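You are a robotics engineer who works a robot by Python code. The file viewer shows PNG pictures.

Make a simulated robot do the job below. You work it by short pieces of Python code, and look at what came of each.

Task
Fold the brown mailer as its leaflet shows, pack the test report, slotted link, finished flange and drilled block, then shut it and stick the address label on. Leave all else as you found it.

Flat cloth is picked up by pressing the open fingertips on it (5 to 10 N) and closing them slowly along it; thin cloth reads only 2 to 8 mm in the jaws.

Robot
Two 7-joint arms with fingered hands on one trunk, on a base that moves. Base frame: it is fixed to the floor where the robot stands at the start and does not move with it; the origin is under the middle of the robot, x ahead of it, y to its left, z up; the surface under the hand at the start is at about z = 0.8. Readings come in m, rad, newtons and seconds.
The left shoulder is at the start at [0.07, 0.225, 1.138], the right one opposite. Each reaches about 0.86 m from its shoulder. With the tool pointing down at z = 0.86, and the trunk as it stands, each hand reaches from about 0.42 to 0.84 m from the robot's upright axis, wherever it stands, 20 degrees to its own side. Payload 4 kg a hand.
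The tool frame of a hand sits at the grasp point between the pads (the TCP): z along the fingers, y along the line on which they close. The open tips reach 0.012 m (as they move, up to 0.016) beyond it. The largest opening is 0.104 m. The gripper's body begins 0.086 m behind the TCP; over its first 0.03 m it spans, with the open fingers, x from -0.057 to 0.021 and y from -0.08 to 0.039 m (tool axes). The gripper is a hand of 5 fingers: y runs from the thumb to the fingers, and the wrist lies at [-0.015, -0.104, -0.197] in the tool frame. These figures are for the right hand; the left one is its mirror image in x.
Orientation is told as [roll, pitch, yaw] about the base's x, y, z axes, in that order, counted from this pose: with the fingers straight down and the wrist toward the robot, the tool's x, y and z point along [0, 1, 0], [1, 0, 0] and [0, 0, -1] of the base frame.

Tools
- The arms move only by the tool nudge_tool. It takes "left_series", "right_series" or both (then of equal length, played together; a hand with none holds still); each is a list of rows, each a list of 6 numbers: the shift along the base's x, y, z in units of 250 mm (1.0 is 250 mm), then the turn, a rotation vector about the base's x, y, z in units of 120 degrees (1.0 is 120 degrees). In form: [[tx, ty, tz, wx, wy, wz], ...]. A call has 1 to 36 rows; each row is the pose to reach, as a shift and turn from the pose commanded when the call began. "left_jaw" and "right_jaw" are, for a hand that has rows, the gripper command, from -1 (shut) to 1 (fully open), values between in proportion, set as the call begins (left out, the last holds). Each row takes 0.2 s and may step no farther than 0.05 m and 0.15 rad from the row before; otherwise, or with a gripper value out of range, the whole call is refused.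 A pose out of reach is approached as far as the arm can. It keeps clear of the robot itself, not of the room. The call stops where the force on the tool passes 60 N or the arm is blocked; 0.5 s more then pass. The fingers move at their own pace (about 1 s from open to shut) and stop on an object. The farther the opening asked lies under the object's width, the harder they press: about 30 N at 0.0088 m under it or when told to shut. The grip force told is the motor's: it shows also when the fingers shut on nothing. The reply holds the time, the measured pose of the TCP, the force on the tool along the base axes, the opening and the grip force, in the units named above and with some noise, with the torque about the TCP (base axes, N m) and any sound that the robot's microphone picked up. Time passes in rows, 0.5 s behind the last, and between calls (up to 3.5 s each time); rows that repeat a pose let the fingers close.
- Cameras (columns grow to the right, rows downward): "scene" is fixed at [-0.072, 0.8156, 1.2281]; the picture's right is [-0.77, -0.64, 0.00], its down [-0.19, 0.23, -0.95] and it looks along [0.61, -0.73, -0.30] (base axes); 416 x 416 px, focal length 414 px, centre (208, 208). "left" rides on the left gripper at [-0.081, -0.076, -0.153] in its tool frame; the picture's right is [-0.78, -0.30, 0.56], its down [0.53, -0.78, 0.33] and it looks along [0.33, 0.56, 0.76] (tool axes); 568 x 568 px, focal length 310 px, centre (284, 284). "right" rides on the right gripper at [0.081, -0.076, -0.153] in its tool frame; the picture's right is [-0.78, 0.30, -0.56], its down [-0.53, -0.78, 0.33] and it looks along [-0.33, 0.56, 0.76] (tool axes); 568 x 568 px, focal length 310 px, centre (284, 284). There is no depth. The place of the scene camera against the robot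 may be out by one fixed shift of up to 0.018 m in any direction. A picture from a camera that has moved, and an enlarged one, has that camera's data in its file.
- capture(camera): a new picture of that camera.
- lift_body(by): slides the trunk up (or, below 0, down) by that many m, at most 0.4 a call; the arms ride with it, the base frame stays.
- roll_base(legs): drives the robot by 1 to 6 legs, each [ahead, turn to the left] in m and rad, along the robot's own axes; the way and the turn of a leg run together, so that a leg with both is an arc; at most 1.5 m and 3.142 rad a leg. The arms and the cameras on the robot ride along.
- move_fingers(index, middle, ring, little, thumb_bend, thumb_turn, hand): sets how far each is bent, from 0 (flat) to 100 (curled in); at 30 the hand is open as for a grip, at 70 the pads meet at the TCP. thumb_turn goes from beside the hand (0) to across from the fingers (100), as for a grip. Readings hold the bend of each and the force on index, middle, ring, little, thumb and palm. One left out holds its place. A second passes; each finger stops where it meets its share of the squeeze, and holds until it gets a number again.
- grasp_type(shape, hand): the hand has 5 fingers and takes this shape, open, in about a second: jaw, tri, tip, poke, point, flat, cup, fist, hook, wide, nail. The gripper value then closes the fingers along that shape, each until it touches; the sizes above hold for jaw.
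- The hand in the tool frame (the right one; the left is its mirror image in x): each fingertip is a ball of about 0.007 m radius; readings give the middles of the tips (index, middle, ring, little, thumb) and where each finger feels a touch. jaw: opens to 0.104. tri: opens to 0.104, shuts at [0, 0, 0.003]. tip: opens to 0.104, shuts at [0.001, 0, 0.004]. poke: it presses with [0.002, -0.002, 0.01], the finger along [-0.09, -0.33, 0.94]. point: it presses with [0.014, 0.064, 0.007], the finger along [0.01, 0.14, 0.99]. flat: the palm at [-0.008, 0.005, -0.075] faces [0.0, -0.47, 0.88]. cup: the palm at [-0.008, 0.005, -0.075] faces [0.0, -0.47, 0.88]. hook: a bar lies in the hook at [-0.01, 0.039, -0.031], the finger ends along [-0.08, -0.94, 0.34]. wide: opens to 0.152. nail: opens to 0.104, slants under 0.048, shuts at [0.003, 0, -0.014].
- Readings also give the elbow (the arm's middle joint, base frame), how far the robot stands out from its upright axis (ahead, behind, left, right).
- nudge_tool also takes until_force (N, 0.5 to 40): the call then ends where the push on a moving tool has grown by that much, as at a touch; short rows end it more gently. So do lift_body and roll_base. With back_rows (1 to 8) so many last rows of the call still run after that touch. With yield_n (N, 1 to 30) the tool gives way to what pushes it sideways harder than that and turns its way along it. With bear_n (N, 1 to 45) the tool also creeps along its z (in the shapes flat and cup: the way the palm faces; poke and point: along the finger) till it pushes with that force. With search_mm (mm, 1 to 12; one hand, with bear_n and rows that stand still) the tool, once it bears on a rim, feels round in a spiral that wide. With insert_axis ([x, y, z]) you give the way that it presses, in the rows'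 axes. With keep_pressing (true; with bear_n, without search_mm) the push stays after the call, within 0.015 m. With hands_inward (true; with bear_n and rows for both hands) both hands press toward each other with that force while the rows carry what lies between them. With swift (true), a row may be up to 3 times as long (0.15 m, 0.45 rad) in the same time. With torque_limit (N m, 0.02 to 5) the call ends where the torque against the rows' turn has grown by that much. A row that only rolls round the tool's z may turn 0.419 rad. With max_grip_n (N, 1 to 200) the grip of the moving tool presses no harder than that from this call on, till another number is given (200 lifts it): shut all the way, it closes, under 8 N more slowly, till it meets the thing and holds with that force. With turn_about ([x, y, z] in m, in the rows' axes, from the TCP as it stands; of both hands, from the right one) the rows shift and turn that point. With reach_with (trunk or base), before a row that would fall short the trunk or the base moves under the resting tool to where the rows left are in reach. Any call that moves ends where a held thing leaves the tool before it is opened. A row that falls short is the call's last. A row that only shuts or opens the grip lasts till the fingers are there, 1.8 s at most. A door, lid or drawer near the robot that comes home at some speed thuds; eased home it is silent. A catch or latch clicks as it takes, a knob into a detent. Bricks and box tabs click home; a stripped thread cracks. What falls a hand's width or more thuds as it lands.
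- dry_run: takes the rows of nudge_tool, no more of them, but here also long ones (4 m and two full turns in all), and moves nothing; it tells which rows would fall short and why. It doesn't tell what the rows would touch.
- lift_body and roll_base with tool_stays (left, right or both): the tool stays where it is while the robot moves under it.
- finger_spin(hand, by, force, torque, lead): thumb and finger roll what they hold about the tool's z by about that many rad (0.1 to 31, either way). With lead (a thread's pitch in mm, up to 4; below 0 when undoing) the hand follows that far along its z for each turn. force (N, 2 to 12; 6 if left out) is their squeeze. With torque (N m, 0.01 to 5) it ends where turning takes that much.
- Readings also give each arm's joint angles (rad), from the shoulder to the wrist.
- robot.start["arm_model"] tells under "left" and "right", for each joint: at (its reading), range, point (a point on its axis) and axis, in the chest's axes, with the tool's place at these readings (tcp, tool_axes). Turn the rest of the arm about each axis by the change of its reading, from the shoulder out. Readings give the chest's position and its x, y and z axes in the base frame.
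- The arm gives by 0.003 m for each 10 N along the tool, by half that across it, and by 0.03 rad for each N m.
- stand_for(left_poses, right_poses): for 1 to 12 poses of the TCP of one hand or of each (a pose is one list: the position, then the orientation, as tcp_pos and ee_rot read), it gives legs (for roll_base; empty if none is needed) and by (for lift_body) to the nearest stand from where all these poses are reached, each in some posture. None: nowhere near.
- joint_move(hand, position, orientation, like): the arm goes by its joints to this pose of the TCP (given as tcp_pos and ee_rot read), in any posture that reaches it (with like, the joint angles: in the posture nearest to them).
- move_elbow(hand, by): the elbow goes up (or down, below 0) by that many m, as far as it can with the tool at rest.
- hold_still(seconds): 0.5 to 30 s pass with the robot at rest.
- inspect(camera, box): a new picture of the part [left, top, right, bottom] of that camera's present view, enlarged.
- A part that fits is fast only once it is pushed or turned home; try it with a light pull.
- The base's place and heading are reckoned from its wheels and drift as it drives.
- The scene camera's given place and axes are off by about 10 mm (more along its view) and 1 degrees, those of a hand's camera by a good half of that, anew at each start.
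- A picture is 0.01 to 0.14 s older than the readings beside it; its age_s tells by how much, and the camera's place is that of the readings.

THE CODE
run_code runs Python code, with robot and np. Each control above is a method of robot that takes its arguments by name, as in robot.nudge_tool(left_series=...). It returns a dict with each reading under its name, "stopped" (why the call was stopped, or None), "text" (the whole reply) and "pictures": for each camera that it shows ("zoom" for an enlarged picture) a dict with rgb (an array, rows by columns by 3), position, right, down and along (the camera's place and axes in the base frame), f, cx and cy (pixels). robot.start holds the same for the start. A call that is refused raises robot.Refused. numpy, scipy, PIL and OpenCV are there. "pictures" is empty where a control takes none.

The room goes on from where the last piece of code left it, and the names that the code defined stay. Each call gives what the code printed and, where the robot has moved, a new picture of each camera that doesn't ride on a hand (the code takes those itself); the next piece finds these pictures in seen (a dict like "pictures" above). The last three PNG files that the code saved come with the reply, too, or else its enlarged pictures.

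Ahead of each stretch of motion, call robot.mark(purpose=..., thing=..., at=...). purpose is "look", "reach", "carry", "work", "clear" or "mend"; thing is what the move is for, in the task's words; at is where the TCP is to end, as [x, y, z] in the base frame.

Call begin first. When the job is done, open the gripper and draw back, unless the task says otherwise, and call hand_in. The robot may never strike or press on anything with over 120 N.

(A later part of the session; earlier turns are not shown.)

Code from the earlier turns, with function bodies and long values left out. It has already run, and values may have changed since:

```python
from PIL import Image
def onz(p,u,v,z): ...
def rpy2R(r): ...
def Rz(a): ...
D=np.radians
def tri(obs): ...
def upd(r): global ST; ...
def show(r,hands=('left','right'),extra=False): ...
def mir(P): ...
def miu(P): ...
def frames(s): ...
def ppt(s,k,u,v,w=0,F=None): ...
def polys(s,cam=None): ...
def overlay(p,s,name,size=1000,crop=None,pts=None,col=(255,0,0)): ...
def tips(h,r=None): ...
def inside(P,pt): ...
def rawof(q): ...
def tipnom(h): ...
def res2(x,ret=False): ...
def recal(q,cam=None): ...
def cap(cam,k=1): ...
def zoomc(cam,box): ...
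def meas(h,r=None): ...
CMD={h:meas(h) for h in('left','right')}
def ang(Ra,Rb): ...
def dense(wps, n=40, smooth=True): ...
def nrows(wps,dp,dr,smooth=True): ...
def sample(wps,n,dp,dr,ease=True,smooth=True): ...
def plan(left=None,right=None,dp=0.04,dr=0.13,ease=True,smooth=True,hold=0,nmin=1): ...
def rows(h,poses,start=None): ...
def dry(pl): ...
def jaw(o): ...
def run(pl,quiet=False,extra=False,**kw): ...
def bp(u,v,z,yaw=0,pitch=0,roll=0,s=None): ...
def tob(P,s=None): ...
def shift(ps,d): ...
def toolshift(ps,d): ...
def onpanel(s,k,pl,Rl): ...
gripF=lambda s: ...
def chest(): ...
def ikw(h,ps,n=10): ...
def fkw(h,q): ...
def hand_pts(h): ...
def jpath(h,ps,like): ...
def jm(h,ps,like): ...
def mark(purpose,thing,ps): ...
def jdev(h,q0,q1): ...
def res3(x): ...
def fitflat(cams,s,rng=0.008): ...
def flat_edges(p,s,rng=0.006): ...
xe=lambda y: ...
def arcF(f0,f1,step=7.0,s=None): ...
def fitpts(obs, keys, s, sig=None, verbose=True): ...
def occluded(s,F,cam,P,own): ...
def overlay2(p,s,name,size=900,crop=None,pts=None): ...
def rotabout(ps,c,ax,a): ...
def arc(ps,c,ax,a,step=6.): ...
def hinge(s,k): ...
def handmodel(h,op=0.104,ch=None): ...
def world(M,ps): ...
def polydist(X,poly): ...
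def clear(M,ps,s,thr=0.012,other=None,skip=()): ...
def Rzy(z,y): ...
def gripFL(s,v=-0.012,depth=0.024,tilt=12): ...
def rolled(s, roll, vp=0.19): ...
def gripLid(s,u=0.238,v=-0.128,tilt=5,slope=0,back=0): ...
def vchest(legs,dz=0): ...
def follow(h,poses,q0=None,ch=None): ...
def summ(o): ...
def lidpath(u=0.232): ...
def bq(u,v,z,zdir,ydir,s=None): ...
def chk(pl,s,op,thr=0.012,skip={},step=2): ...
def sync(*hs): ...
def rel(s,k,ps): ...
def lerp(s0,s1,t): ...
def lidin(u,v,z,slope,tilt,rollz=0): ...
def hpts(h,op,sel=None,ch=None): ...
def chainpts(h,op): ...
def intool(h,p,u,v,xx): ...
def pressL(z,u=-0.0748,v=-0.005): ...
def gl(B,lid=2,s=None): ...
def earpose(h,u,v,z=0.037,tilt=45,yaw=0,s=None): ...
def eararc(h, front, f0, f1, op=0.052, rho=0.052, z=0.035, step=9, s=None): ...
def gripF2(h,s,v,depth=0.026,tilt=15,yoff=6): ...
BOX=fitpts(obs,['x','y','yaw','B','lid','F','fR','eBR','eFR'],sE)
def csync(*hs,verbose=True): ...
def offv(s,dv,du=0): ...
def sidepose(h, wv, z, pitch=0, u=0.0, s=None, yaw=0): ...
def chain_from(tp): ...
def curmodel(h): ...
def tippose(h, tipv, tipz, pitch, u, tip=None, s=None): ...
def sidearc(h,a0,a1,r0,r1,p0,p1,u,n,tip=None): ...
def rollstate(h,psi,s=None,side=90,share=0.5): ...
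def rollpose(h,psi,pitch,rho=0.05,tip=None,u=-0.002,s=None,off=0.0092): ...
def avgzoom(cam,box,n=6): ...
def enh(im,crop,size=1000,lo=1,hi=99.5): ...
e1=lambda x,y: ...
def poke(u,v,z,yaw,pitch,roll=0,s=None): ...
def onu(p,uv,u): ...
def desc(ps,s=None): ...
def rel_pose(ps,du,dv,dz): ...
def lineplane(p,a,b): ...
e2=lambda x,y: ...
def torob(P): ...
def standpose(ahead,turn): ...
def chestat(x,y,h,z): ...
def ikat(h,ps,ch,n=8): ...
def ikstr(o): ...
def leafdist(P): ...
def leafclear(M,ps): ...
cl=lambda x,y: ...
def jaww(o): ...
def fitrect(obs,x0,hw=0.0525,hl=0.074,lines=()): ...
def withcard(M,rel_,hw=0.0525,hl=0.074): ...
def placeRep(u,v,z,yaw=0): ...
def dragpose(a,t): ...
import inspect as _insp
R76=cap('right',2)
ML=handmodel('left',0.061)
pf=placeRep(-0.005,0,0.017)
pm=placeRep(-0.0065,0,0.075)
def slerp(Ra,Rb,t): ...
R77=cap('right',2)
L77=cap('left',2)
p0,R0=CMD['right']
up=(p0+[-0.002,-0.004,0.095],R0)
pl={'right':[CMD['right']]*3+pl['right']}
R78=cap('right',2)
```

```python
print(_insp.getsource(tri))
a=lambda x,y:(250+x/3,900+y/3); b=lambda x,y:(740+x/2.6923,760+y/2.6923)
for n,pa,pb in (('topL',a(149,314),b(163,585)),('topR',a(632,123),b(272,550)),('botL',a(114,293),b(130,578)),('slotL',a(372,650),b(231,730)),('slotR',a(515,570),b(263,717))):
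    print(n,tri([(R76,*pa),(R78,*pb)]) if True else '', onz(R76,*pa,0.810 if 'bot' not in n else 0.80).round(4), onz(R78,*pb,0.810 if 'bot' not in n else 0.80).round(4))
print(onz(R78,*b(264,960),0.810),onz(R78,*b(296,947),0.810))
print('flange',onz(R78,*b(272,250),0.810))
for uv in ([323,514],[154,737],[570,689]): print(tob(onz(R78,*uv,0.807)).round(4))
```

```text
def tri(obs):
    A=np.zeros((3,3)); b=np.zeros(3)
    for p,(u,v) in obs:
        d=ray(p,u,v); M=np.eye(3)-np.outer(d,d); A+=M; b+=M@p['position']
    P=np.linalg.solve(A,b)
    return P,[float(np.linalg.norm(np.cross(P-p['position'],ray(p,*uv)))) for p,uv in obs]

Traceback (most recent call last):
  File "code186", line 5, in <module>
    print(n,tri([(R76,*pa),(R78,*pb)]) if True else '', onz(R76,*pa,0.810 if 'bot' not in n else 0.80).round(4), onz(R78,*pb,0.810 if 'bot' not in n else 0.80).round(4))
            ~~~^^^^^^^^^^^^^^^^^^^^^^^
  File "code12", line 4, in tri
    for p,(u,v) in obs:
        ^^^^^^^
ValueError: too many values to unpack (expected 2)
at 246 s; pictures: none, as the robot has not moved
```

```python
for n,pa,pb in (('topL',a(149,314),b(163,585)),('topR',a(632,123),b(272,550)),('botL',a(114,293),b(130,578)),('slotL',a(372,650),b(231,730)),('slotR',a(515,570),b(263,717))):
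    P_,e_=tri([(R76,pa),(R78,pb)]); print(n,P_.round(4),np.round(e_,4), onz(R76,*pa,0.810 if 'bot' not in n else 0.80).round(4), onz(R78,*pb,0.810 if 'bot' not in n else 0.80).round(4))
print(onz(R78,*b(264,960),0.810),onz(R78,*b(296,947),0.810))
print('flange',onz(R78,*b(272,250),0.810))
for uv in ([323,514],[154,737],[570,689]): print(tob(onz(R78,*uv,0.807)).round(4))
```

```text
topL [ 0.5659 -0.517   0.8064] [0.0002 0.0002] [ 0.5665 -0.5156  0.81  ] [ 0.5646 -0.5118  0.81  ]
topR [ 0.586  -0.5559  0.807 ] [0.0003 0.0003] [ 0.5863 -0.554   0.81  ] [ 0.5846 -0.5512  0.81  ]
botL [ 0.5659 -0.5165  0.7985] [0.0003 0.0003] [ 0.5663 -0.5158  0.8   ] [ 0.5652 -0.5145  0.8   ]
slotL [ 0.547  -0.5438  0.808 ] [0.0002 0.0002] [ 0.5476 -0.5427  0.81  ] [ 0.5463 -0.5408  0.81  ]
slotR [ 0.5528 -0.5549  0.8082] [0.0003 0.0003] [ 0.5534 -0.5537  0.81  ] [ 0.552  -0.5523  0.81  ]
[ 0.5111 -0.5587  0.81  ] [ 0.5158 -0.5701  0.81  ]
flange [ 0.6491 -0.5419  0.81  ]
[0.0476 0.0752 0.0071]
[-0.0567  0.0743  0.0071]
[ 0.0482 -0.0716  0.0071]
at 246 s; pictures: none, as the robot has not moved
```

```python
TP=np.array([[0.006,0.057,0.003],[-0.011,0.057,0.0048],[0.001,-0.058,0.0015]])
def grasp_at(c,z,yaw,T=TP,roll=-4.5,pitch=-1.2):
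    Rg=Rz(D(yaw))@rpy2R(np.radians([roll,pitch,0])); mid=(T[:2].mean(0)+T[2])/2
    return np.array([c[0],c[1],z])-Rg@mid,Rg
gL=grasp_at((0.532,-0.559),0.8083,27.6); print(gL[0],(TP@gL[1].T+gL[0]).round(4))
pre=(gL[0]+[0,0.002,0.04],gL[1])
p0,R0=CMD['right']
W=[(np.array([0.558,-0.36,0.918]),slerp(R0,gL[1],0.35)),(np.array([0.538,-0.50,0.895]),slerp(R0,gL[1],0.85)),pre]
pl=plan(right=W,dp=0.036)
chk(pl,BOX,{'left':ML,'right':handmodel('right',0.118)},0.02,step=1)
print(summ(follow('right',pl['right']+[gL])))
```

```text
[ 0.5319 -0.5579  0.8109] [[ 0.5799 -0.5264  0.8087]
 [ 0.5878 -0.5416  0.8082]
 [ 0.4802 -0.584   0.8082]]
   right 0 lid:mid2 17
right 12 rows ('margin 0.25 err 0.0000 step 0.15', array([ 1.02,  0.53, -1.28,  2.04,  0.49, -1.69,  1.29]), array([ 0.68,  1.55, -1.22,  2.03,  0.95, -0.47,  0.38]))
('margin 0.25 err 0.0000 step 0.15', array([ 1.02,  0.53, -1.28,  2.04,  0.49, -1.69,  1.29]), array([ 0.6 ,  1.48, -1.23,  1.96,  0.82, -0.41,  0.45]))
at 246 s; pictures: none, as the robot has not moved
```

```python
mark('reach','slotted link',gL)
r=run(pl,right_jaw=jaww(0.118),extra=True)
R79=cap('right',2); Image.fromarray(R79['rgb']).save('r79.png')
```

```text
err right [ 0.1 -0.5  0.7] 0.2
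t 248.4 stopped: None
  right p [ 0.532  -0.5564  0.8516] rpy [-4.5 -1.1 27.4] F [-0.6, -0.2, -0.5] T [0.01, 0.02, 0.02] op 0.118 g 0.0 ff [0.0, 0.0, 0.0, 0.0, 0.1, 0.0]
    q [0.576, 1.548, -1.114, 2.042, 0.937, -0.478, 0.387] elbow [0.2023, -0.7533, 1.19] bend [27.0, 26.0, 26.0, 25.0, 9.0, 97.0] 
    tips [[0.0053, 0.0646, -0.0011], [-0.011, 0.0658, 0.0013], [-0.028, 0.0666, -0.0027], [-0.0413, 0.0612, -0.0219], [0.0007, -0.0671, -0.002]]
   right joints allow a turn about the tool's z of : [2.443, 0.0]
  >> ["right joints allow a turn about the tool's z of: [2.443, 0.0]"]
at 248 s; pictures: scene, r79.png
```

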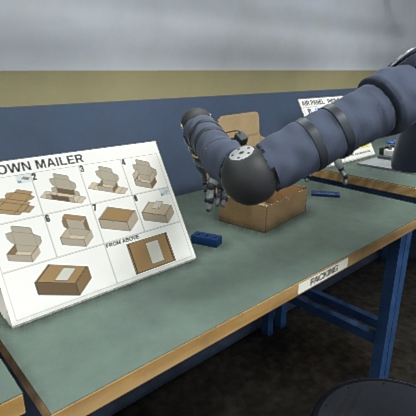

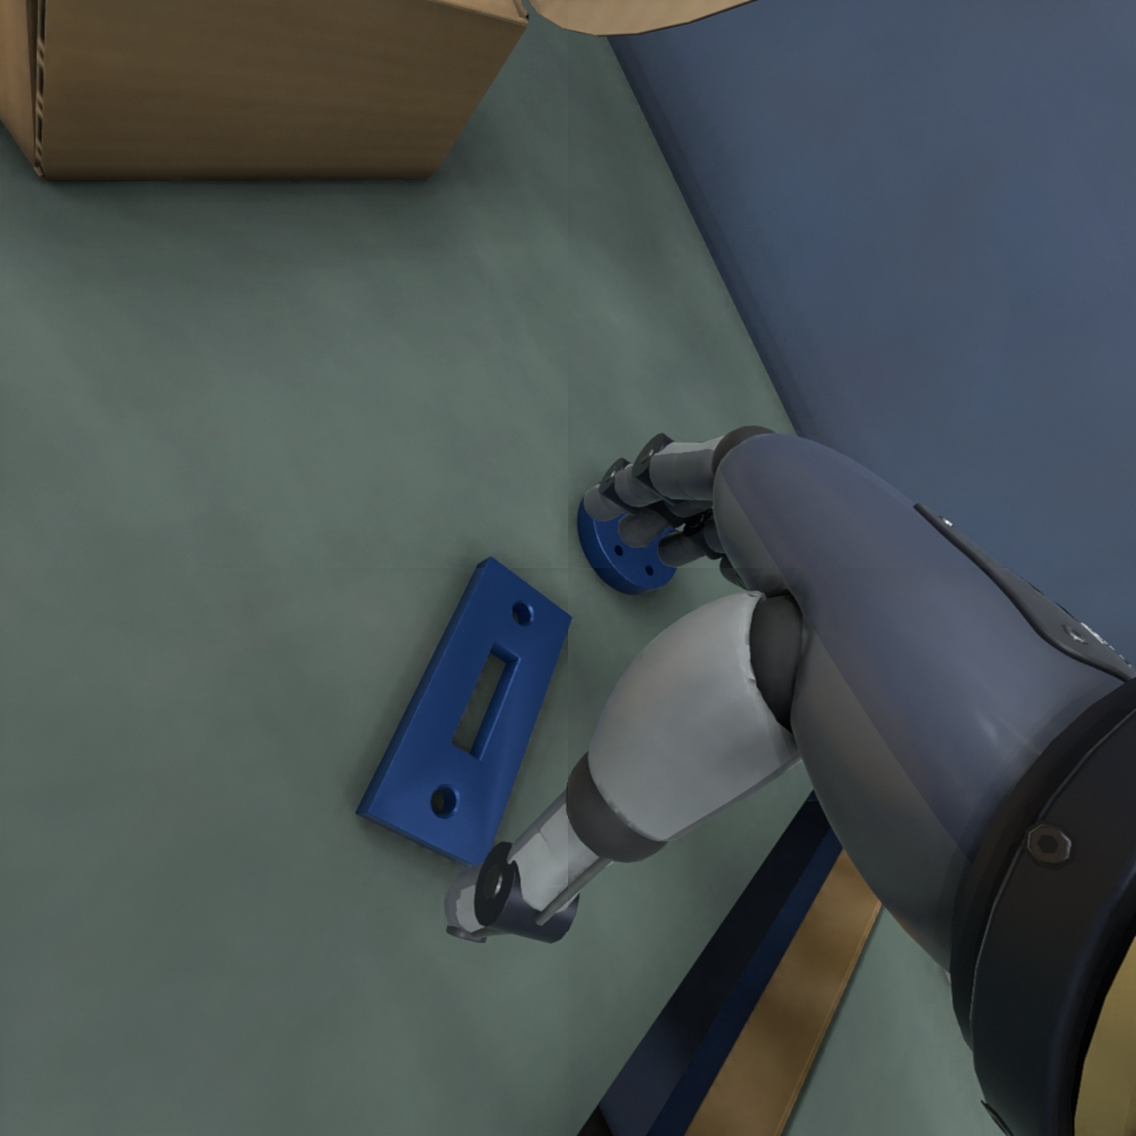

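```python
enh(R79['rgb'],(330,480,700,900),900).save('a.png')
for uv in ([491,557],[571,618],[368,812],[523,613],[445,801],[356,812]): print(uv,onz(R79,*uv,0.808).round(4))
P_,e_=tri([(R76,a(149,314)),(R78,b(163,585)),(R79,(491,557))]); print(P_,e_)
P_,e_=tri([(R76,a(632,123)),(R78,b(272,550)),(R79,(571,618))]); print(P_,e_)
```

```text
[491, 557] [ 0.5649 -0.5159  0.808 ]
[571, 618] [ 0.5842 -0.5542  0.808 ]
[368, 812] [ 0.477  -0.5615  0.808 ]
[523, 613] [ 0.5642 -0.5408  0.808 ]
[445, 801] [ 0.4982 -0.575   0.808 ]
[356, 812] [ 0.4742 -0.5592  0.808 ]
[ 0.5658 -0.5163  0.807 ] [0.00048394948275284346, 0.00028126920388757615, 0.00037579592178792366]
[ 0.5857 -0.5551  0.8072] [0.0007601950575810057, 0.000392049728586606, 0.0008846145149882009]
at 248 s; pictures: a.png
```

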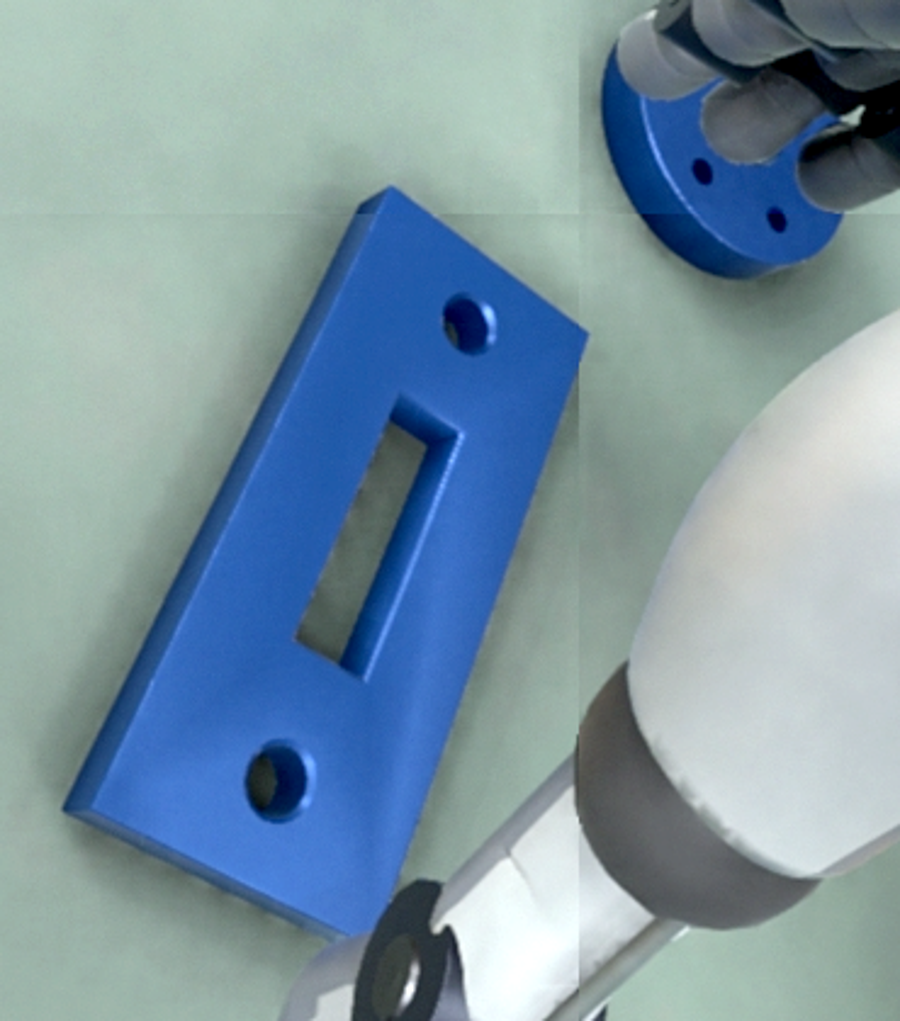

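```python
gL=grasp_at((0.5302,-0.5588),0.8078,27.5); gL=(gL[0]+[0,0,-0.0005],gL[1])
pl=plan(right=[gL],dp=0.014)
r=run(pl,extra=True); print(tips('right').round(4))
```

```text
err right [-1.3 -1.3 -0. ] 0.1
t 249.3 stopped: None
  right p [ 0.5289 -0.559   0.8099] rpy [-4.5 -1.1 27.4] F [0.2, 0.1, 0.5] T [0.0, 0.01, -0.02] op 0.118 g 0.0 ff [0.0, 0.0, 0.1, 0.0, 0.1, 0.0]
    q [0.515, 1.48, -1.145, 1.969, 0.801, -0.417, 0.466] elbow [0.2098, -0.749, 1.1659] bend [27.0, 26.0, 26.0, 25.0, 9.0, 97.0] 
    tips [[0.0053, 0.0646, -0.0011], [-0.011, 0.0658, 0.0013], [-0.028, 0.0666, -0.0027], [-0.0413, 0.0612, -0.0219], [0.0007, -0.0671, -0.002]]
   right joints allow a turn about the tool's z of : [2.618, 0.0]
  >> ["right joints allow a turn about the tool's z of: [2.618, 0.0]"]
[[ 0.5837 -0.5245  0.8118]
 [ 0.5924 -0.5385  0.8107]
 [ 0.6007 -0.5529  0.816 ]
 [ 0.601  -0.566   0.8361]
 [ 0.4689 -0.5892  0.8106]]
at 249 s; pictures: scene
```

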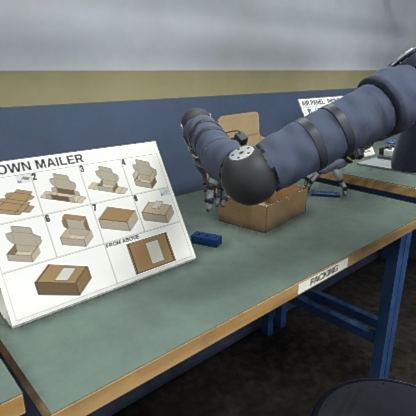

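```python
r=run({'right':[CMD['right']]*4},right_jaw=jaww(0.086),max_grip_n=14,extra=True); print(tips('right').round(4))
R80=cap('right',2); enh(R80['rgb'],(380,420,800,960),800).save('a.png')
```

```text
err right [-0.6  0.3  1.5] 0.5
t 251.2 stopped: None
  right p [ 0.5296 -0.5574  0.8114] rpy [-4.6 -0.7 27.4] F [-0.6, 0.9, 2.5] T [-0.1, 0.15, -0.02] op 0.0984 g 13.9 ff [6.5, 8.2, 1.2, 0.1, 15.3, 0.1]
    q [0.52, 1.482, -1.143, 1.972, 0.808, -0.426, 0.461] elbow [0.214, -0.748, 1.1689] bend [34.0, 35.0, 40.0, 42.0, 33.0, 98.0] 
    tips [[0.0061, 0.0533, 0.004], [-0.0109, 0.0529, 0.0042], [-0.0282, 0.0462, 0.0002], [-0.0431, 0.047, -0.0142], [-0.0005, -0.0568, 0.0019]]
   right_touch : [[0.0072, 0.0476, 0.0012], [-0.0108, 0.0481, 0.0043], [-0.0226, 0.0468, 0.0034], None, [-0.0004, -0.0521, 0.0002]]
   right joints allow a turn about the tool's z of : [2.618, 0.0]
  >> ["right joints allow a turn about the tool's z of: [2.618, 0.0]"]
[[ 0.5743 -0.5277  0.8076]
 [ 0.5818 -0.543   0.8088]
 [ 0.5835 -0.5611  0.8141]
 [ 0.5904 -0.573   0.8296]
 [ 0.4795 -0.5841  0.8088]]
at 251 s; pictures: scene, a.png
```

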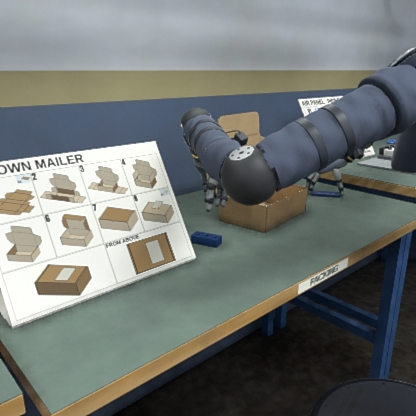

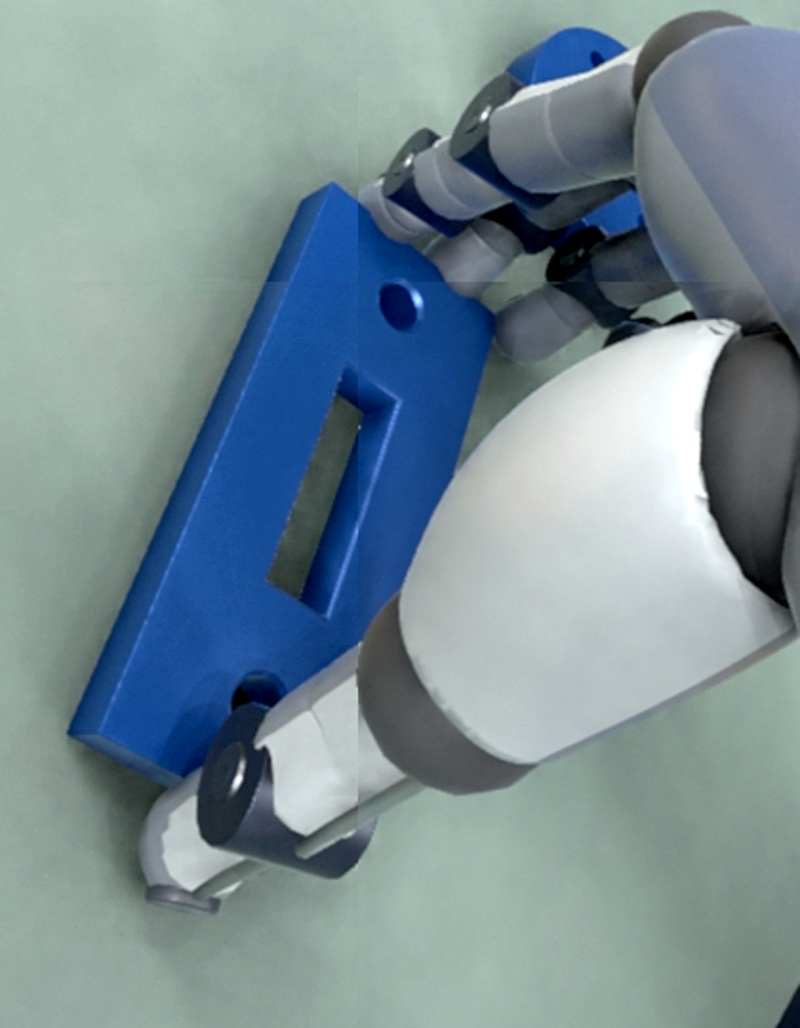

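```python
p0,R0=meas('right'); cL=np.array([0.5297,-0.5588,0.804]); relL=((cL-p0)@R0,R0.T@Rz(D(27.5)))
def placeObj(rel,u,v,z,yaw=0):
    Rw=Rz(D(BOX['yaw']+yaw)); R_=Rw@rel[1].T; return bp(u,v,z)[0]-R_@rel[0],R_
pf=placeObj(relL,-0.003,0.0,0.0125); pm=placeObj(relL,-0.004,0.0,0.024); ph=placeObj(relL,-0.008,-0.008,0.10)
MR=curmodel('right'); ML_=withcard(MR,(relL[0],relL[1]),0.05,0.022)
mark('carry','slotted link',pf)
p0,R0=CMD['right']
r=run(plan(right=[(p0+[0,0,0.02],R0)],dp=0.008),extra=True)
W=[(np.array([0.538,-0.52,0.885]),slerp(R0,pf[1],0.15)),(np.array([0.552,-0.41,0.915]),slerp(R0,pf[1],0.6)),(np.array([0.563,-0.29,0.917]),pf[1]),ph,pm]
pl=plan(right=W,dp=0.03)
chk(pl,BOX,{'left':ML,'right':ML_},0.012,step=1)
R81=cap('right',2); enh(R81['rgb'],(380,420,800,960),800).save('a.png')
```

```text
err right [-0.7 -0.6 -0.1] 0.2
t 252.3 stopped: None
  right p [ 0.5295 -0.5583  0.8298] rpy [-4.5 -1.  27.3] F [-0.5, -0.8, -0.1] T [0.0, -0.01, 0.02] op 0.0938 g 13.9 ff [6.6, 7.9, 1.1, 0.0, 14.0, 0.1]
    q [0.539, 1.518, -1.127, 2.009, 0.866, -0.443, 0.429] elbow [0.2045, -0.752, 1.1822] bend [34.0, 35.0, 40.0, 42.0, 33.0, 98.0] 
    tips [[0.0061, 0.0533, 0.004], [-0.0109, 0.0529, 0.0042], [-0.0282, 0.0462, 0.0002], [-0.0431, 0.047, -0.0142], [0.0009, -0.0579, 0.0017]]
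   right_touch : [[0.0067, 0.0482, 0.0008], [-0.0117, 0.0482, 0.0038], [-0.0233, 0.0471, 0.0042], None, [0.0009, -0.0528, 0.0009]]
   right joints allow a turn about the tool's z of : [2.618, 0.0]
  >> ["right joints allow a turn about the tool's z of: [2.618, 0.0]"]
   right 15 F:thumbtip 12
   right 16 F:thumbtip 11
right 17 rows ('margin 0.24 err 0.0000 step 0.16', array([ 0.54,  1.53, -1.09,  2.03,  0.88, -0.48,  0.44]), array([ 1.08,  0.47, -1.58,  1.88,  0.41, -1.52,  1.51]))
at 252 s; pictures: scene, a.png
```

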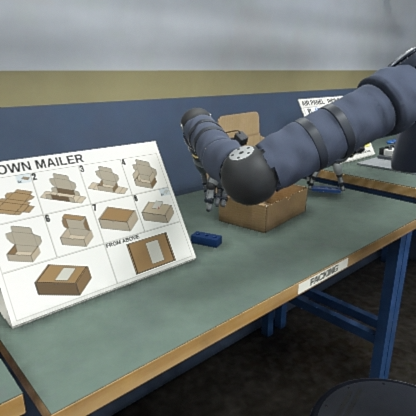

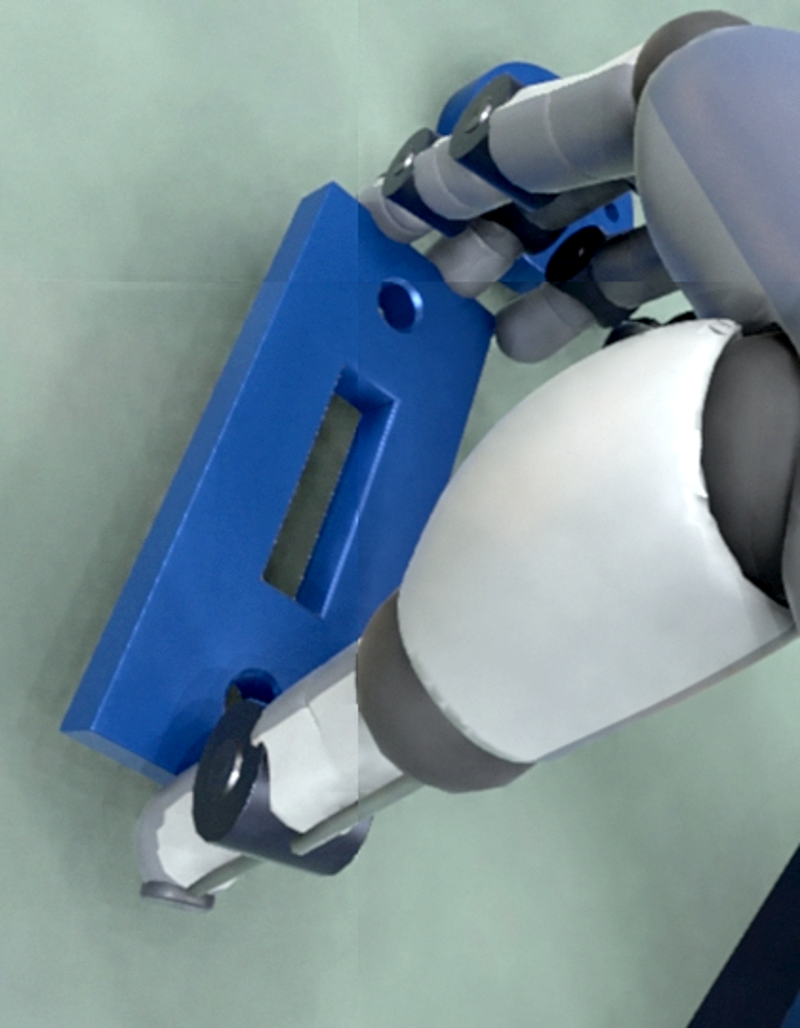

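```python
r=run(pl,extra=True)
if not r['stopped'] and r['right_gripper_force']>8:
    pe=(pf[0]-[0,0,0.002],pf[1])
    r=run(plan(right=[pe],dp=0.005,ease=False),until_force=3,extra=True)
    print(tob(tips('right')).round(4))
R82=cap('right',2); Image.fromarray(R82['rgb']).save('a.png')
```

```text
err right [-0.3 -0.9  0.3] 0.3
t 256.0 stopped: None
  right p [ 0.5733 -0.2268  0.8316] rpy [-4.8 -0.8  1.4] F [-0.5, 0.2, -0.3] T [-0.01, 0.03, -0.02] op 0.0943 g 14.0 ff [6.4, 7.8, 1.2, 0.0, 13.7, 0.0]
    q [0.82, 0.429, -1.285, 1.881, 0.246, -1.609, 1.278] elbow [0.3952, -0.5265, 1.0019] bend [34.0, 35.0, 40.0, 42.0, 32.0, 98.0] 
    tips [[0.0061, 0.0533, 0.004], [-0.0109, 0.0529, 0.0042], [-0.0263, 0.0468, -0.0003], [-0.0431, 0.047, -0.0142], [-0.0002, -0.057, 0.0021]]
   right_touch : [[0.0072, 0.048, 0.0021], [-0.0106, 0.0483, 0.0039], [-0.0237, 0.0469, 0.0044], None, [0.0005, -0.0526, 0.0028]]
   right joints allow a turn about the tool's z of : [1.745, -4.014]
  >> ["right joints allow a turn about the tool's z of: [1.745, -4.014]"]
  resync right 0.002 0.006
t 257.4 stopped: stopped in row 3 (right hand): the force on the tool changed by as much as was asked; the commanded pose now lies on the row's line, as far along as the tool got
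  right p [ 0.5746 -0.2248  0.8195] rpy [-4.8 -0.6  1.4] F [-0.4, 0.2, 1.0] T [-0.02, 0.06, 0.01] op 0.0944 g 14.2 ff [5.9, 8.2, 2.0, 0.0, 14.3, 0.0]
    q [0.805, 0.426, -1.292, 1.855, 0.232, -1.581, 1.278] elbow [0.3893, -0.5286, 0.9963] bend [34.0, 35.0, 40.0, 42.0, 32.0, 98.0] 
    tips [[0.0061, 0.0533, 0.004], [-0.0117, 0.0531, 0.0037], [-0.0268, 0.0469, 0.0007], [-0.0431, 0.047, -0.0142], [-0.0002, -0.057, 0.0021]]
   right_touch : [[0.007, 0.0476, 0.0022], [-0.0115, 0.0478, 0.004], [-0.0232, 0.047, 0.0039], None, [0.0002, -0.0515, 0.0025]]
   right joints allow a turn about the tool's z of : [0.698, -4.014]
  >> ["right joints allow a turn about the tool's z of: [0.698, -4.014]", "stopped in row 3 (right hand): the force on the tool changed by as much as was asked; the commanded pose now lies on the row's line, as far along as the tool got"]
[[ 0.0509  0.0082  0.0156]
 [ 0.0507 -0.0095  0.0174]
 [ 0.0445 -0.0243  0.0216]
 [ 0.0445 -0.0393  0.0378]
 [-0.0594  0.0019  0.0169]]
at 257 s; pictures: scene, a.png
```

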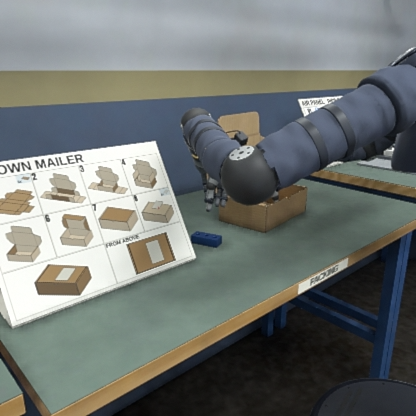

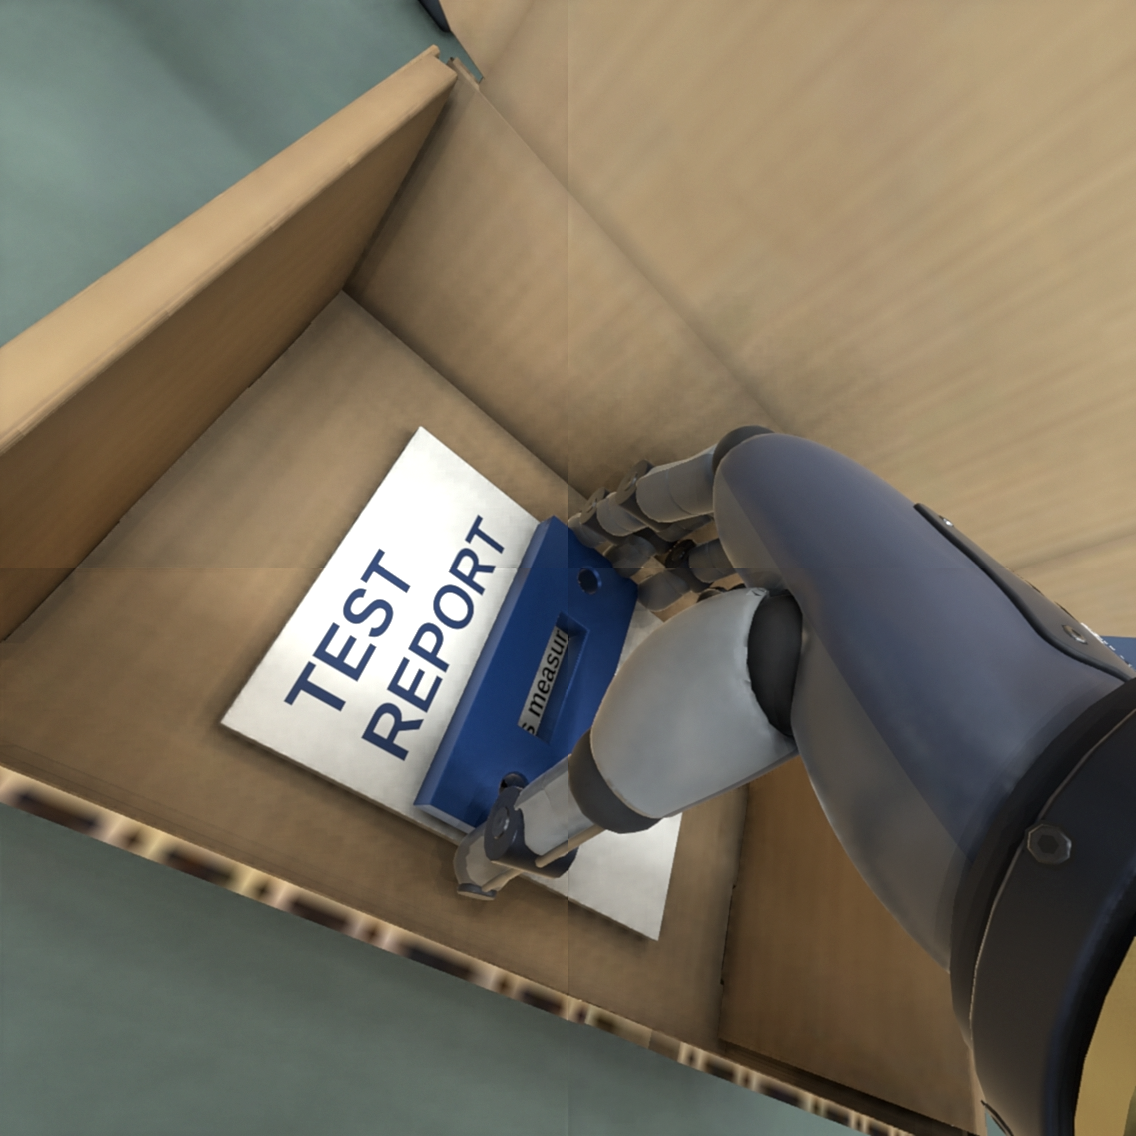

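```python
p0,R0=CMD['right']
up=(p0+[-0.004,-0.008,0.088],R0)
mark('clear','slotted link',up)
pl=plan(right=[(p0+[0,0,0.055],R0),up],dp=0.03)
pl={'right':[CMD['right']]*3+pl['right']}
r=run(pl,right_jaw=jaww(0.109),extra=True)
R83=cap('right',2); Image.fromarray(R83['rgb']).save('b.png')
TP60=np.array([[0.0058,0.036,0.0045],[-0.0115,0.036,0.0047],[0.0,-0.036,0.002]])
gF=grasp_at((0.648,-0.543),0.8080,0,TP60,roll=-1.5,pitch=-1.8); print(gF[0],(TP60@gF[1].T+gF[0]).round(4))
pre=(gF[0]+[-0.004,0.004,0.04],gF[1]); p0,R0=CMD['right']
W=[(np.array([0.568,-0.37,0.918]),slerp(R0,gF[1],0.4)),(np.array([0.61,-0.50,0.895]),slerp(R0,gF[1],0.85)),pre]
pl=plan(right=W,dp=0.036)
chk(pl,BOX,{'left':ML,'right':handmodel('right',0.10)},0.02,step=1)
```

```text
err right [-3.  -1.7  1.2] 0.3
t 259.9 stopped: None
  right p [ 0.5676 -0.2345  0.9087] rpy [-4.7 -0.9  1.4] F [-0.4, 0.5, 0.1] T [-0.02, -0.02, 0.0] op 0.1078 g 0.0 ff [0.0, 0.1, 0.1, 0.0, 0.1, 0.1]
    q [0.909, 0.445, -1.187, 2.021, 0.365, -1.78, 1.232] elbow [0.4106, -0.5325, 1.0253] bend [30.0, 29.0, 29.0, 29.0, 38.0, 97.0] 
    tips [[0.0062, 0.0571, 0.0029], [-0.0111, 0.0601, 0.0038], [-0.028, 0.0623, -0.0017], [-0.0423, 0.0582, -0.0202], [-0.0004, -0.0623, -0.0001]]
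   right joints allow a turn about the tool's z of : [0.349, -4.189]
  >> ["right joints allow a turn about the tool's z of: [0.349, -4.189]"]
[ 0.6479 -0.5415  0.8113] [[ 0.684  -0.5358  0.8077]
 [ 0.684  -0.5531  0.808 ]
 [ 0.612  -0.5415  0.8081]]
right 12 rows ('margin 0.29 err 0.0000 step 0.12', array([ 1.01,  0.52, -1.29,  2.04,  0.46, -1.72,  1.32]), array([ 0.85,  1.2 , -1.19,  1.8 ,  0.7 , -0.87,  0.92]))
at 260 s; pictures: scene, b.png
```

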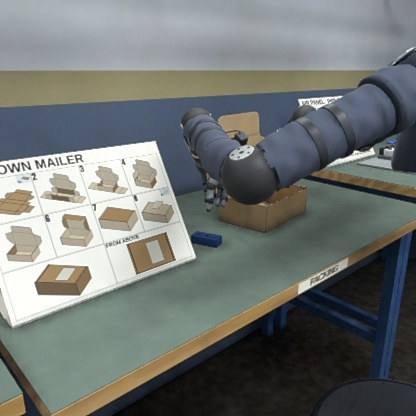

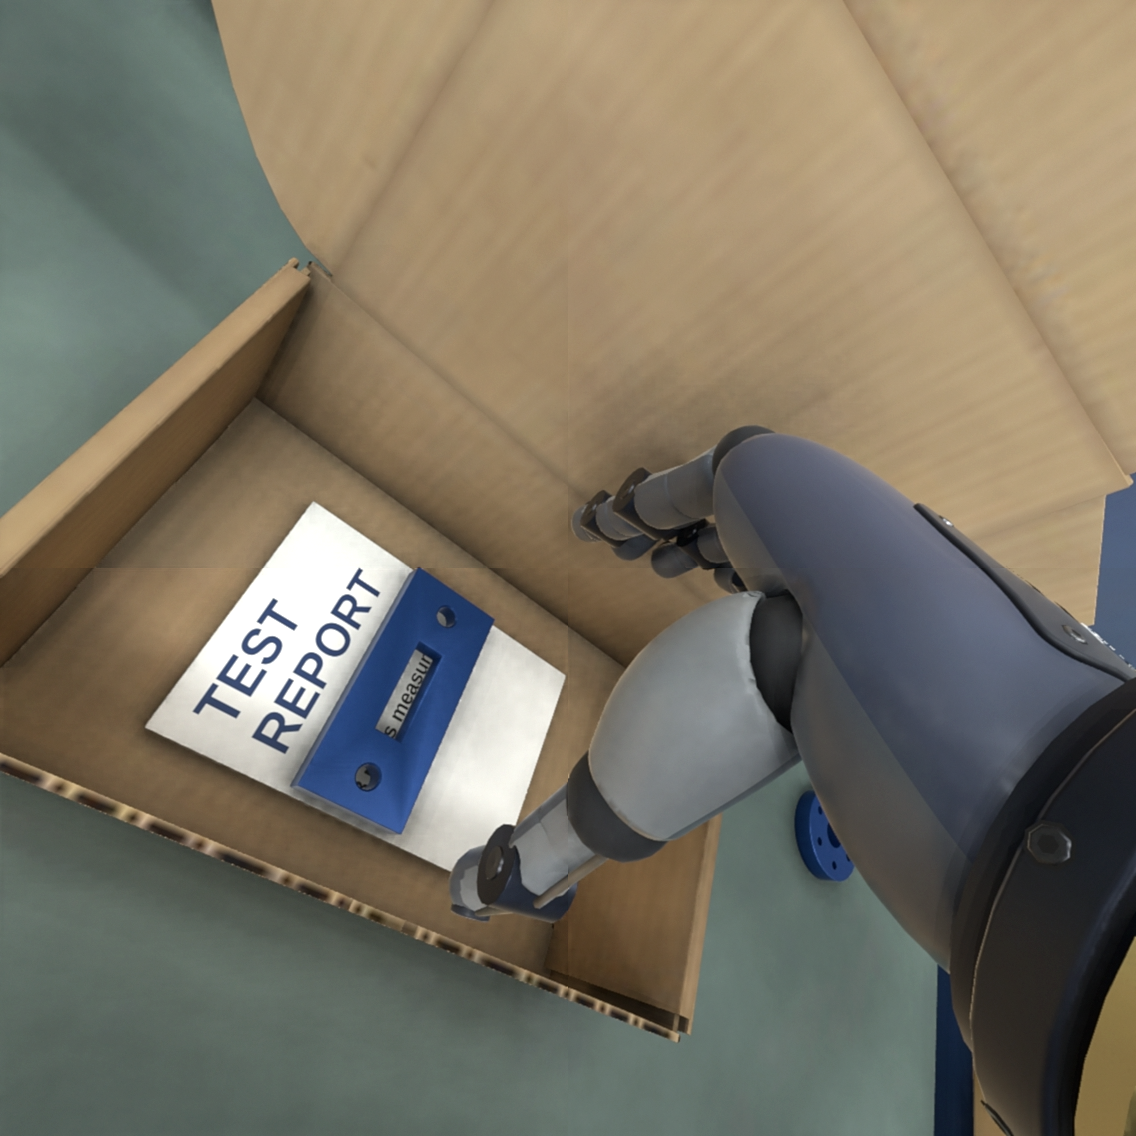

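```python
mark('reach','finished flange',gF)
r=run(pl,right_jaw=jaww(0.080),extra=True)
R84=cap('right',3); enh(R84['rgb'],(500,750,1150,1350),900).save('a.png')
for uv in ([419,568],[494,619],[401,833],[301,783]): print(tob(onz(R83,*uv,0.8155)).round(4))
```

```text
err right [-1.  -1.1  0.4] 0.3
t 262.8 stopped: None
  right p [ 0.6429 -0.5386  0.8517] rpy [-1.5 -2.  -0.2] F [0.2, -0.5, 0.3] T [-0.02, -0.01, -0.01] op 0.0803 g 0.2 ff [0.1, 0.0, 0.1, 0.0, 0.1, 0.0]
    q [0.667, 1.171, -0.96, 1.808, 0.686, -0.918, 0.848] elbow [0.2795, -0.7163, 1.1019] bend [39.0, 39.0, 39.0, 40.0, 39.0, 99.0] 
    tips [[0.0065, 0.0475, 0.0033], [-0.0113, 0.0464, 0.0044], [-0.0287, 0.0481, 0.0004], [-0.0433, 0.0479, -0.0146], [-0.0001, -0.048, 0.0033]]
   right joints allow a turn about the tool's z of : [2.443, -3.316]
  >> ["right joints allow a turn about the tool's z of: [2.443, -3.316]"]
[0.0454 0.0239 0.0156]
[ 0.0461 -0.0192  0.0156]
[-0.0536 -0.0205  0.0156]
[-0.0533  0.0225  0.0156]
at 263 s; pictures: scene, a.png
```

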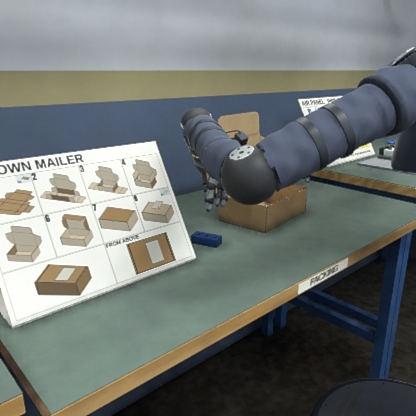

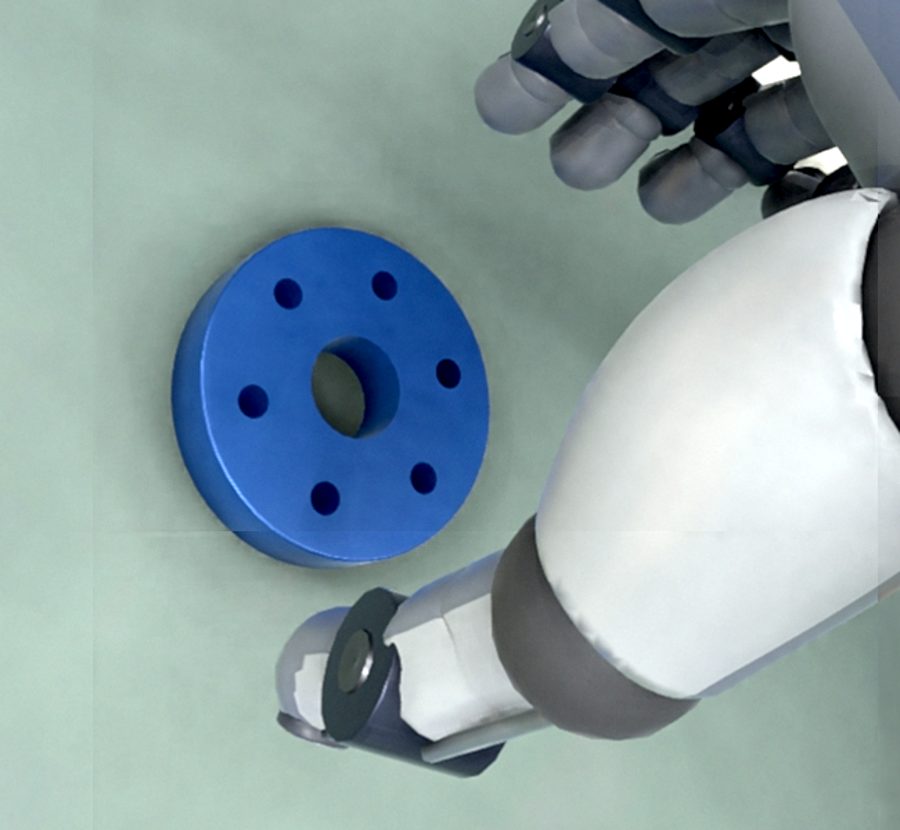

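```python
c=lambda x,y:(500+x*650/900,750+y*650/900)
H=np.array([onz(R84,*c(*uv),0.8105) for uv in ((288,294),(384,286),(448,373),(423,478),(325,498),(253,401))]); cF=H.mean(0); print(cF)
print([round(float(np.linalg.norm(onz(R84,*c(*uv),0.8105)-cF)),4) for uv in ((335,228),(489,400),(355,561),(202,390),(255,260))])
print(tri([(R84,c(356,387)),(R78,b(272,250))]))
```

```text
[ 0.6493 -0.5426  0.8105]
[0.0289, 0.0289, 0.0291, 0.029, 0.0283]
(array([ 0.6497, -0.5431,  0.8093]), [0.00012711984215288885, 0.0001271198421530298])
at 263 s; pictures: none, as the robot has not moved
```

```python
gF=grasp_at((0.6485,-0.5425),0.8080,0,TP60,roll=-1.5,pitch=-1.5)
r=run(plan(right=[gF],dp=0.014),extra=True); print(tips('right').round(4))
if r['right_ft_force'][2]<6:
    r=run({'right':[CMD['right']]*4},right_jaw=jaww(0.044),max_grip_n=12,extra=True); print(tips('right').round(4))
R85=cap('right',2); enh(R85['rgb'],(380,420,800,960),800).save('a.png')
```

```text
err right [ 0.2 -1.1  1.4] 0.3
t 263.7 stopped: None
  right p [ 0.6486 -0.5421  0.8127] rpy [-1.7 -1.8 -0.1] F [-0.5, -0.2, 0.1] T [0.01, 0.05, -0.04] op 0.0808 g 0.1 ff [0.0, 0.1, 0.0, 0.1, 1.0, 0.0]
    q [0.621, 1.115, -0.976, 1.712, 0.628, -0.841, 0.85] elbow [0.2822, -0.7049, 1.083] bend [39.0, 39.0, 39.0, 40.0, 39.0, 99.0] 
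    tips [[0.0065, 0.0475, 0.0033], [-0.0113, 0.0464, 0.0044], [-0.0287, 0.0481, 0.0004], [-0.0433, 0.0479, -0.0146], [-0.0001, -0.048, 0.0033]]
   right_touch : [None, None, None, None, [0.0026, -0.0544, 0.0112]]
   right joints allow a turn about the tool's z of : [2.618, -3.142]
  >> ["right joints allow a turn about the tool's z of: [2.618, -3.142]"]
[[ 0.6962 -0.5357  0.8107]
 [ 0.6951 -0.5536  0.8101]
 [ 0.6966 -0.5708  0.8146]
 [ 0.6959 -0.585   0.83  ]
 [ 0.6007 -0.5422  0.8079]]
  err right [-0.8 -1.   3. ] 0.3
t 265.8 stopped: None
  right p [ 0.6476 -0.542   0.8143] rpy [-1.7 -1.7 -0.1] F [-0.2, 0.5, 1.7] T [0.01, 0.09, 0.04] op 0.0467 g 9.9 ff [6.1, 4.5, 0.0, 0.0, 13.0, 0.1]
    q [0.623, 1.115, -0.977, 1.714, 0.632, -0.845, 0.848] elbow [0.2793, -0.7086, 1.0855] bend [52.0, 52.0, 58.0, 58.0, 53.0, 100.0] 
    tips [[0.0061, 0.0308, 0.0043], [-0.0111, 0.0298, 0.0045], [-0.0268, 0.0233, -0.0001], [-0.0416, 0.0244, -0.0122], [-0.0003, -0.0344, 0.0029]]
   right_touch : [[0.0044, 0.0264, 0.0032], [-0.0098, 0.0255, 0.0038], None, None, [-0.0003, -0.0314, 0.0056]]
   right joints allow a turn about the tool's z of : [2.618, -3.142]
  >> ["right joints allow a turn about the tool's z of: [2.618, -3.142]"]
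[[ 0.6785 -0.5361  0.8107]
 [ 0.6775 -0.5533  0.811 ]
 [ 0.6708 -0.5688  0.8159]
 [ 0.6715 -0.5833  0.8284]
 [ 0.6133 -0.5423  0.8104]]
at 266 s; pictures: scene, a.png
```

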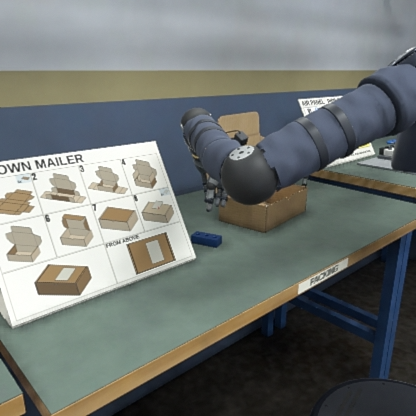

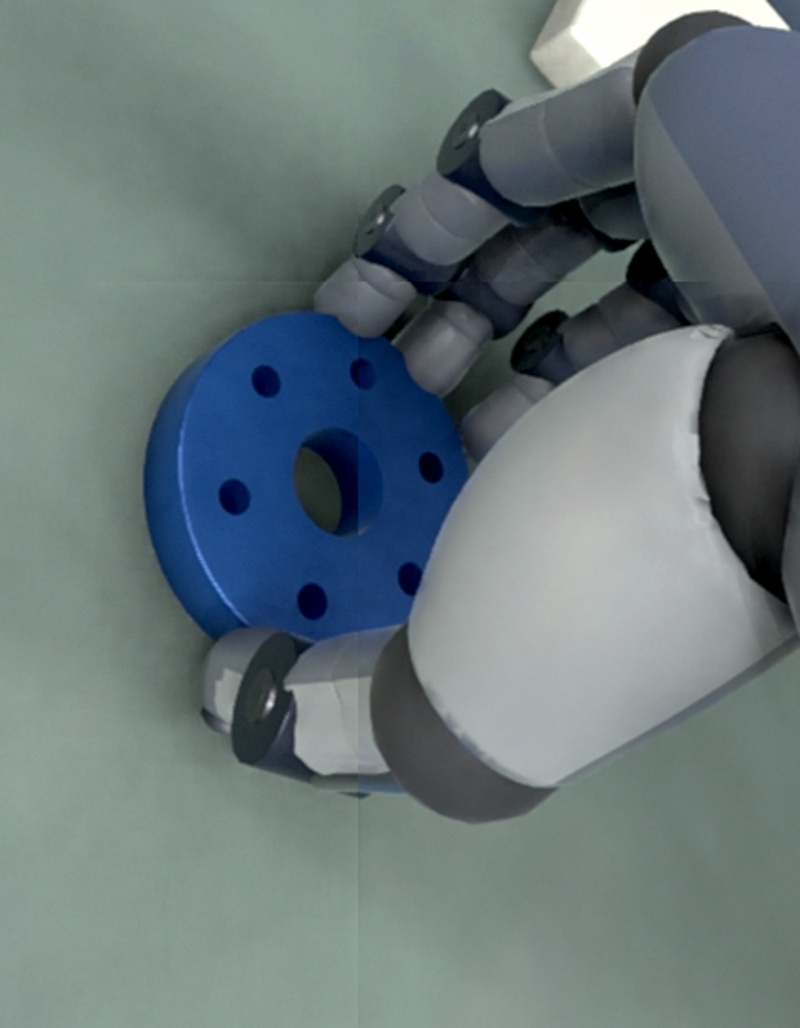

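```python
p0,R0=meas('right'); cF=np.array([0.6455,-0.5440,0.805]); relF=((cF-p0)@R0,R0.T)
p0,R0=CMD['right']
mark('carry','finished flange',bp(0,-0.055,0.022))
r=run(plan(right=[(p0+[0,0,0.022],R0)],dp=0.008),extra=True)
MR=curmodel('right'); MO=handmodel('right',0.07)
for yw in (0,10,20,30):
    pf=placeObj(relF,-0.003,-0.055,0.013,yw); print(yw,clear(MR,pf,BOX,0.02,skip=('base',)),'|',clear(MO,pf,BOX,0.02,skip=('base',)))
R86=cap('right',2); enh(R86['rgb'],(380,420,800,960),800).save('a.png')
```

```text
err right [-0.1 -1.7  1.2] 0.6
t 266.8 stopped: None
  right p [ 0.6483 -0.5427  0.8345] rpy [-1.7 -1.9 -0.3] F [-0.4, 0.2, -1.0] T [0.0, -0.05, -0.05] op 0.0467 g 10.3 ff [6.2, 4.3, 0.0, 0.0, 10.0, 0.0]
    q [0.668, 1.148, -0.993, 1.756, 0.668, -0.876, 0.85] elbow [0.281, -0.7099, 1.0977] bend [52.0, 53.0, 58.0, 58.0, 53.0, 100.0] 
    tips [[0.0061, 0.0308, 0.0043], [-0.0111, 0.0298, 0.0045], [-0.0268, 0.0233, -0.0001], [-0.0416, 0.0244, -0.0122], [-0.0003, -0.0344, 0.0029]]
   right_touch : [[0.0038, 0.0266, 0.004], [-0.0099, 0.025, 0.0043], None, None, [-0.0013, -0.0301, 0.0042]]
   right joints allow a turn about the tool's z of : [2.618, -3.142]
  >> ["right joints allow a turn about the tool's z of: [2.618, -3.142]"]
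0 table:thumbtip 11, eBR:lit0 15, sR:lit0 18, pR:lit0 11, iR:lit0 11 | table:thumbtip 11, B:mid1 19, eBR:lit1 15, sR:lit1 17, pR:lit0 10, iR:lit1 10
10 table:thumbtip 11, pR:lit0 17, iR:lit0 17 | table:thumbtip 11, B:mid1 19, pR:lit0 17, iR:lit0 17
20 table:thumbtip 11 | table:thumbtip 11, B:ring1 19
30 table:thumbtip 11 | table:thumbtip 11, B:ring2 19
at 267 s; pictures: scene, a.png
```

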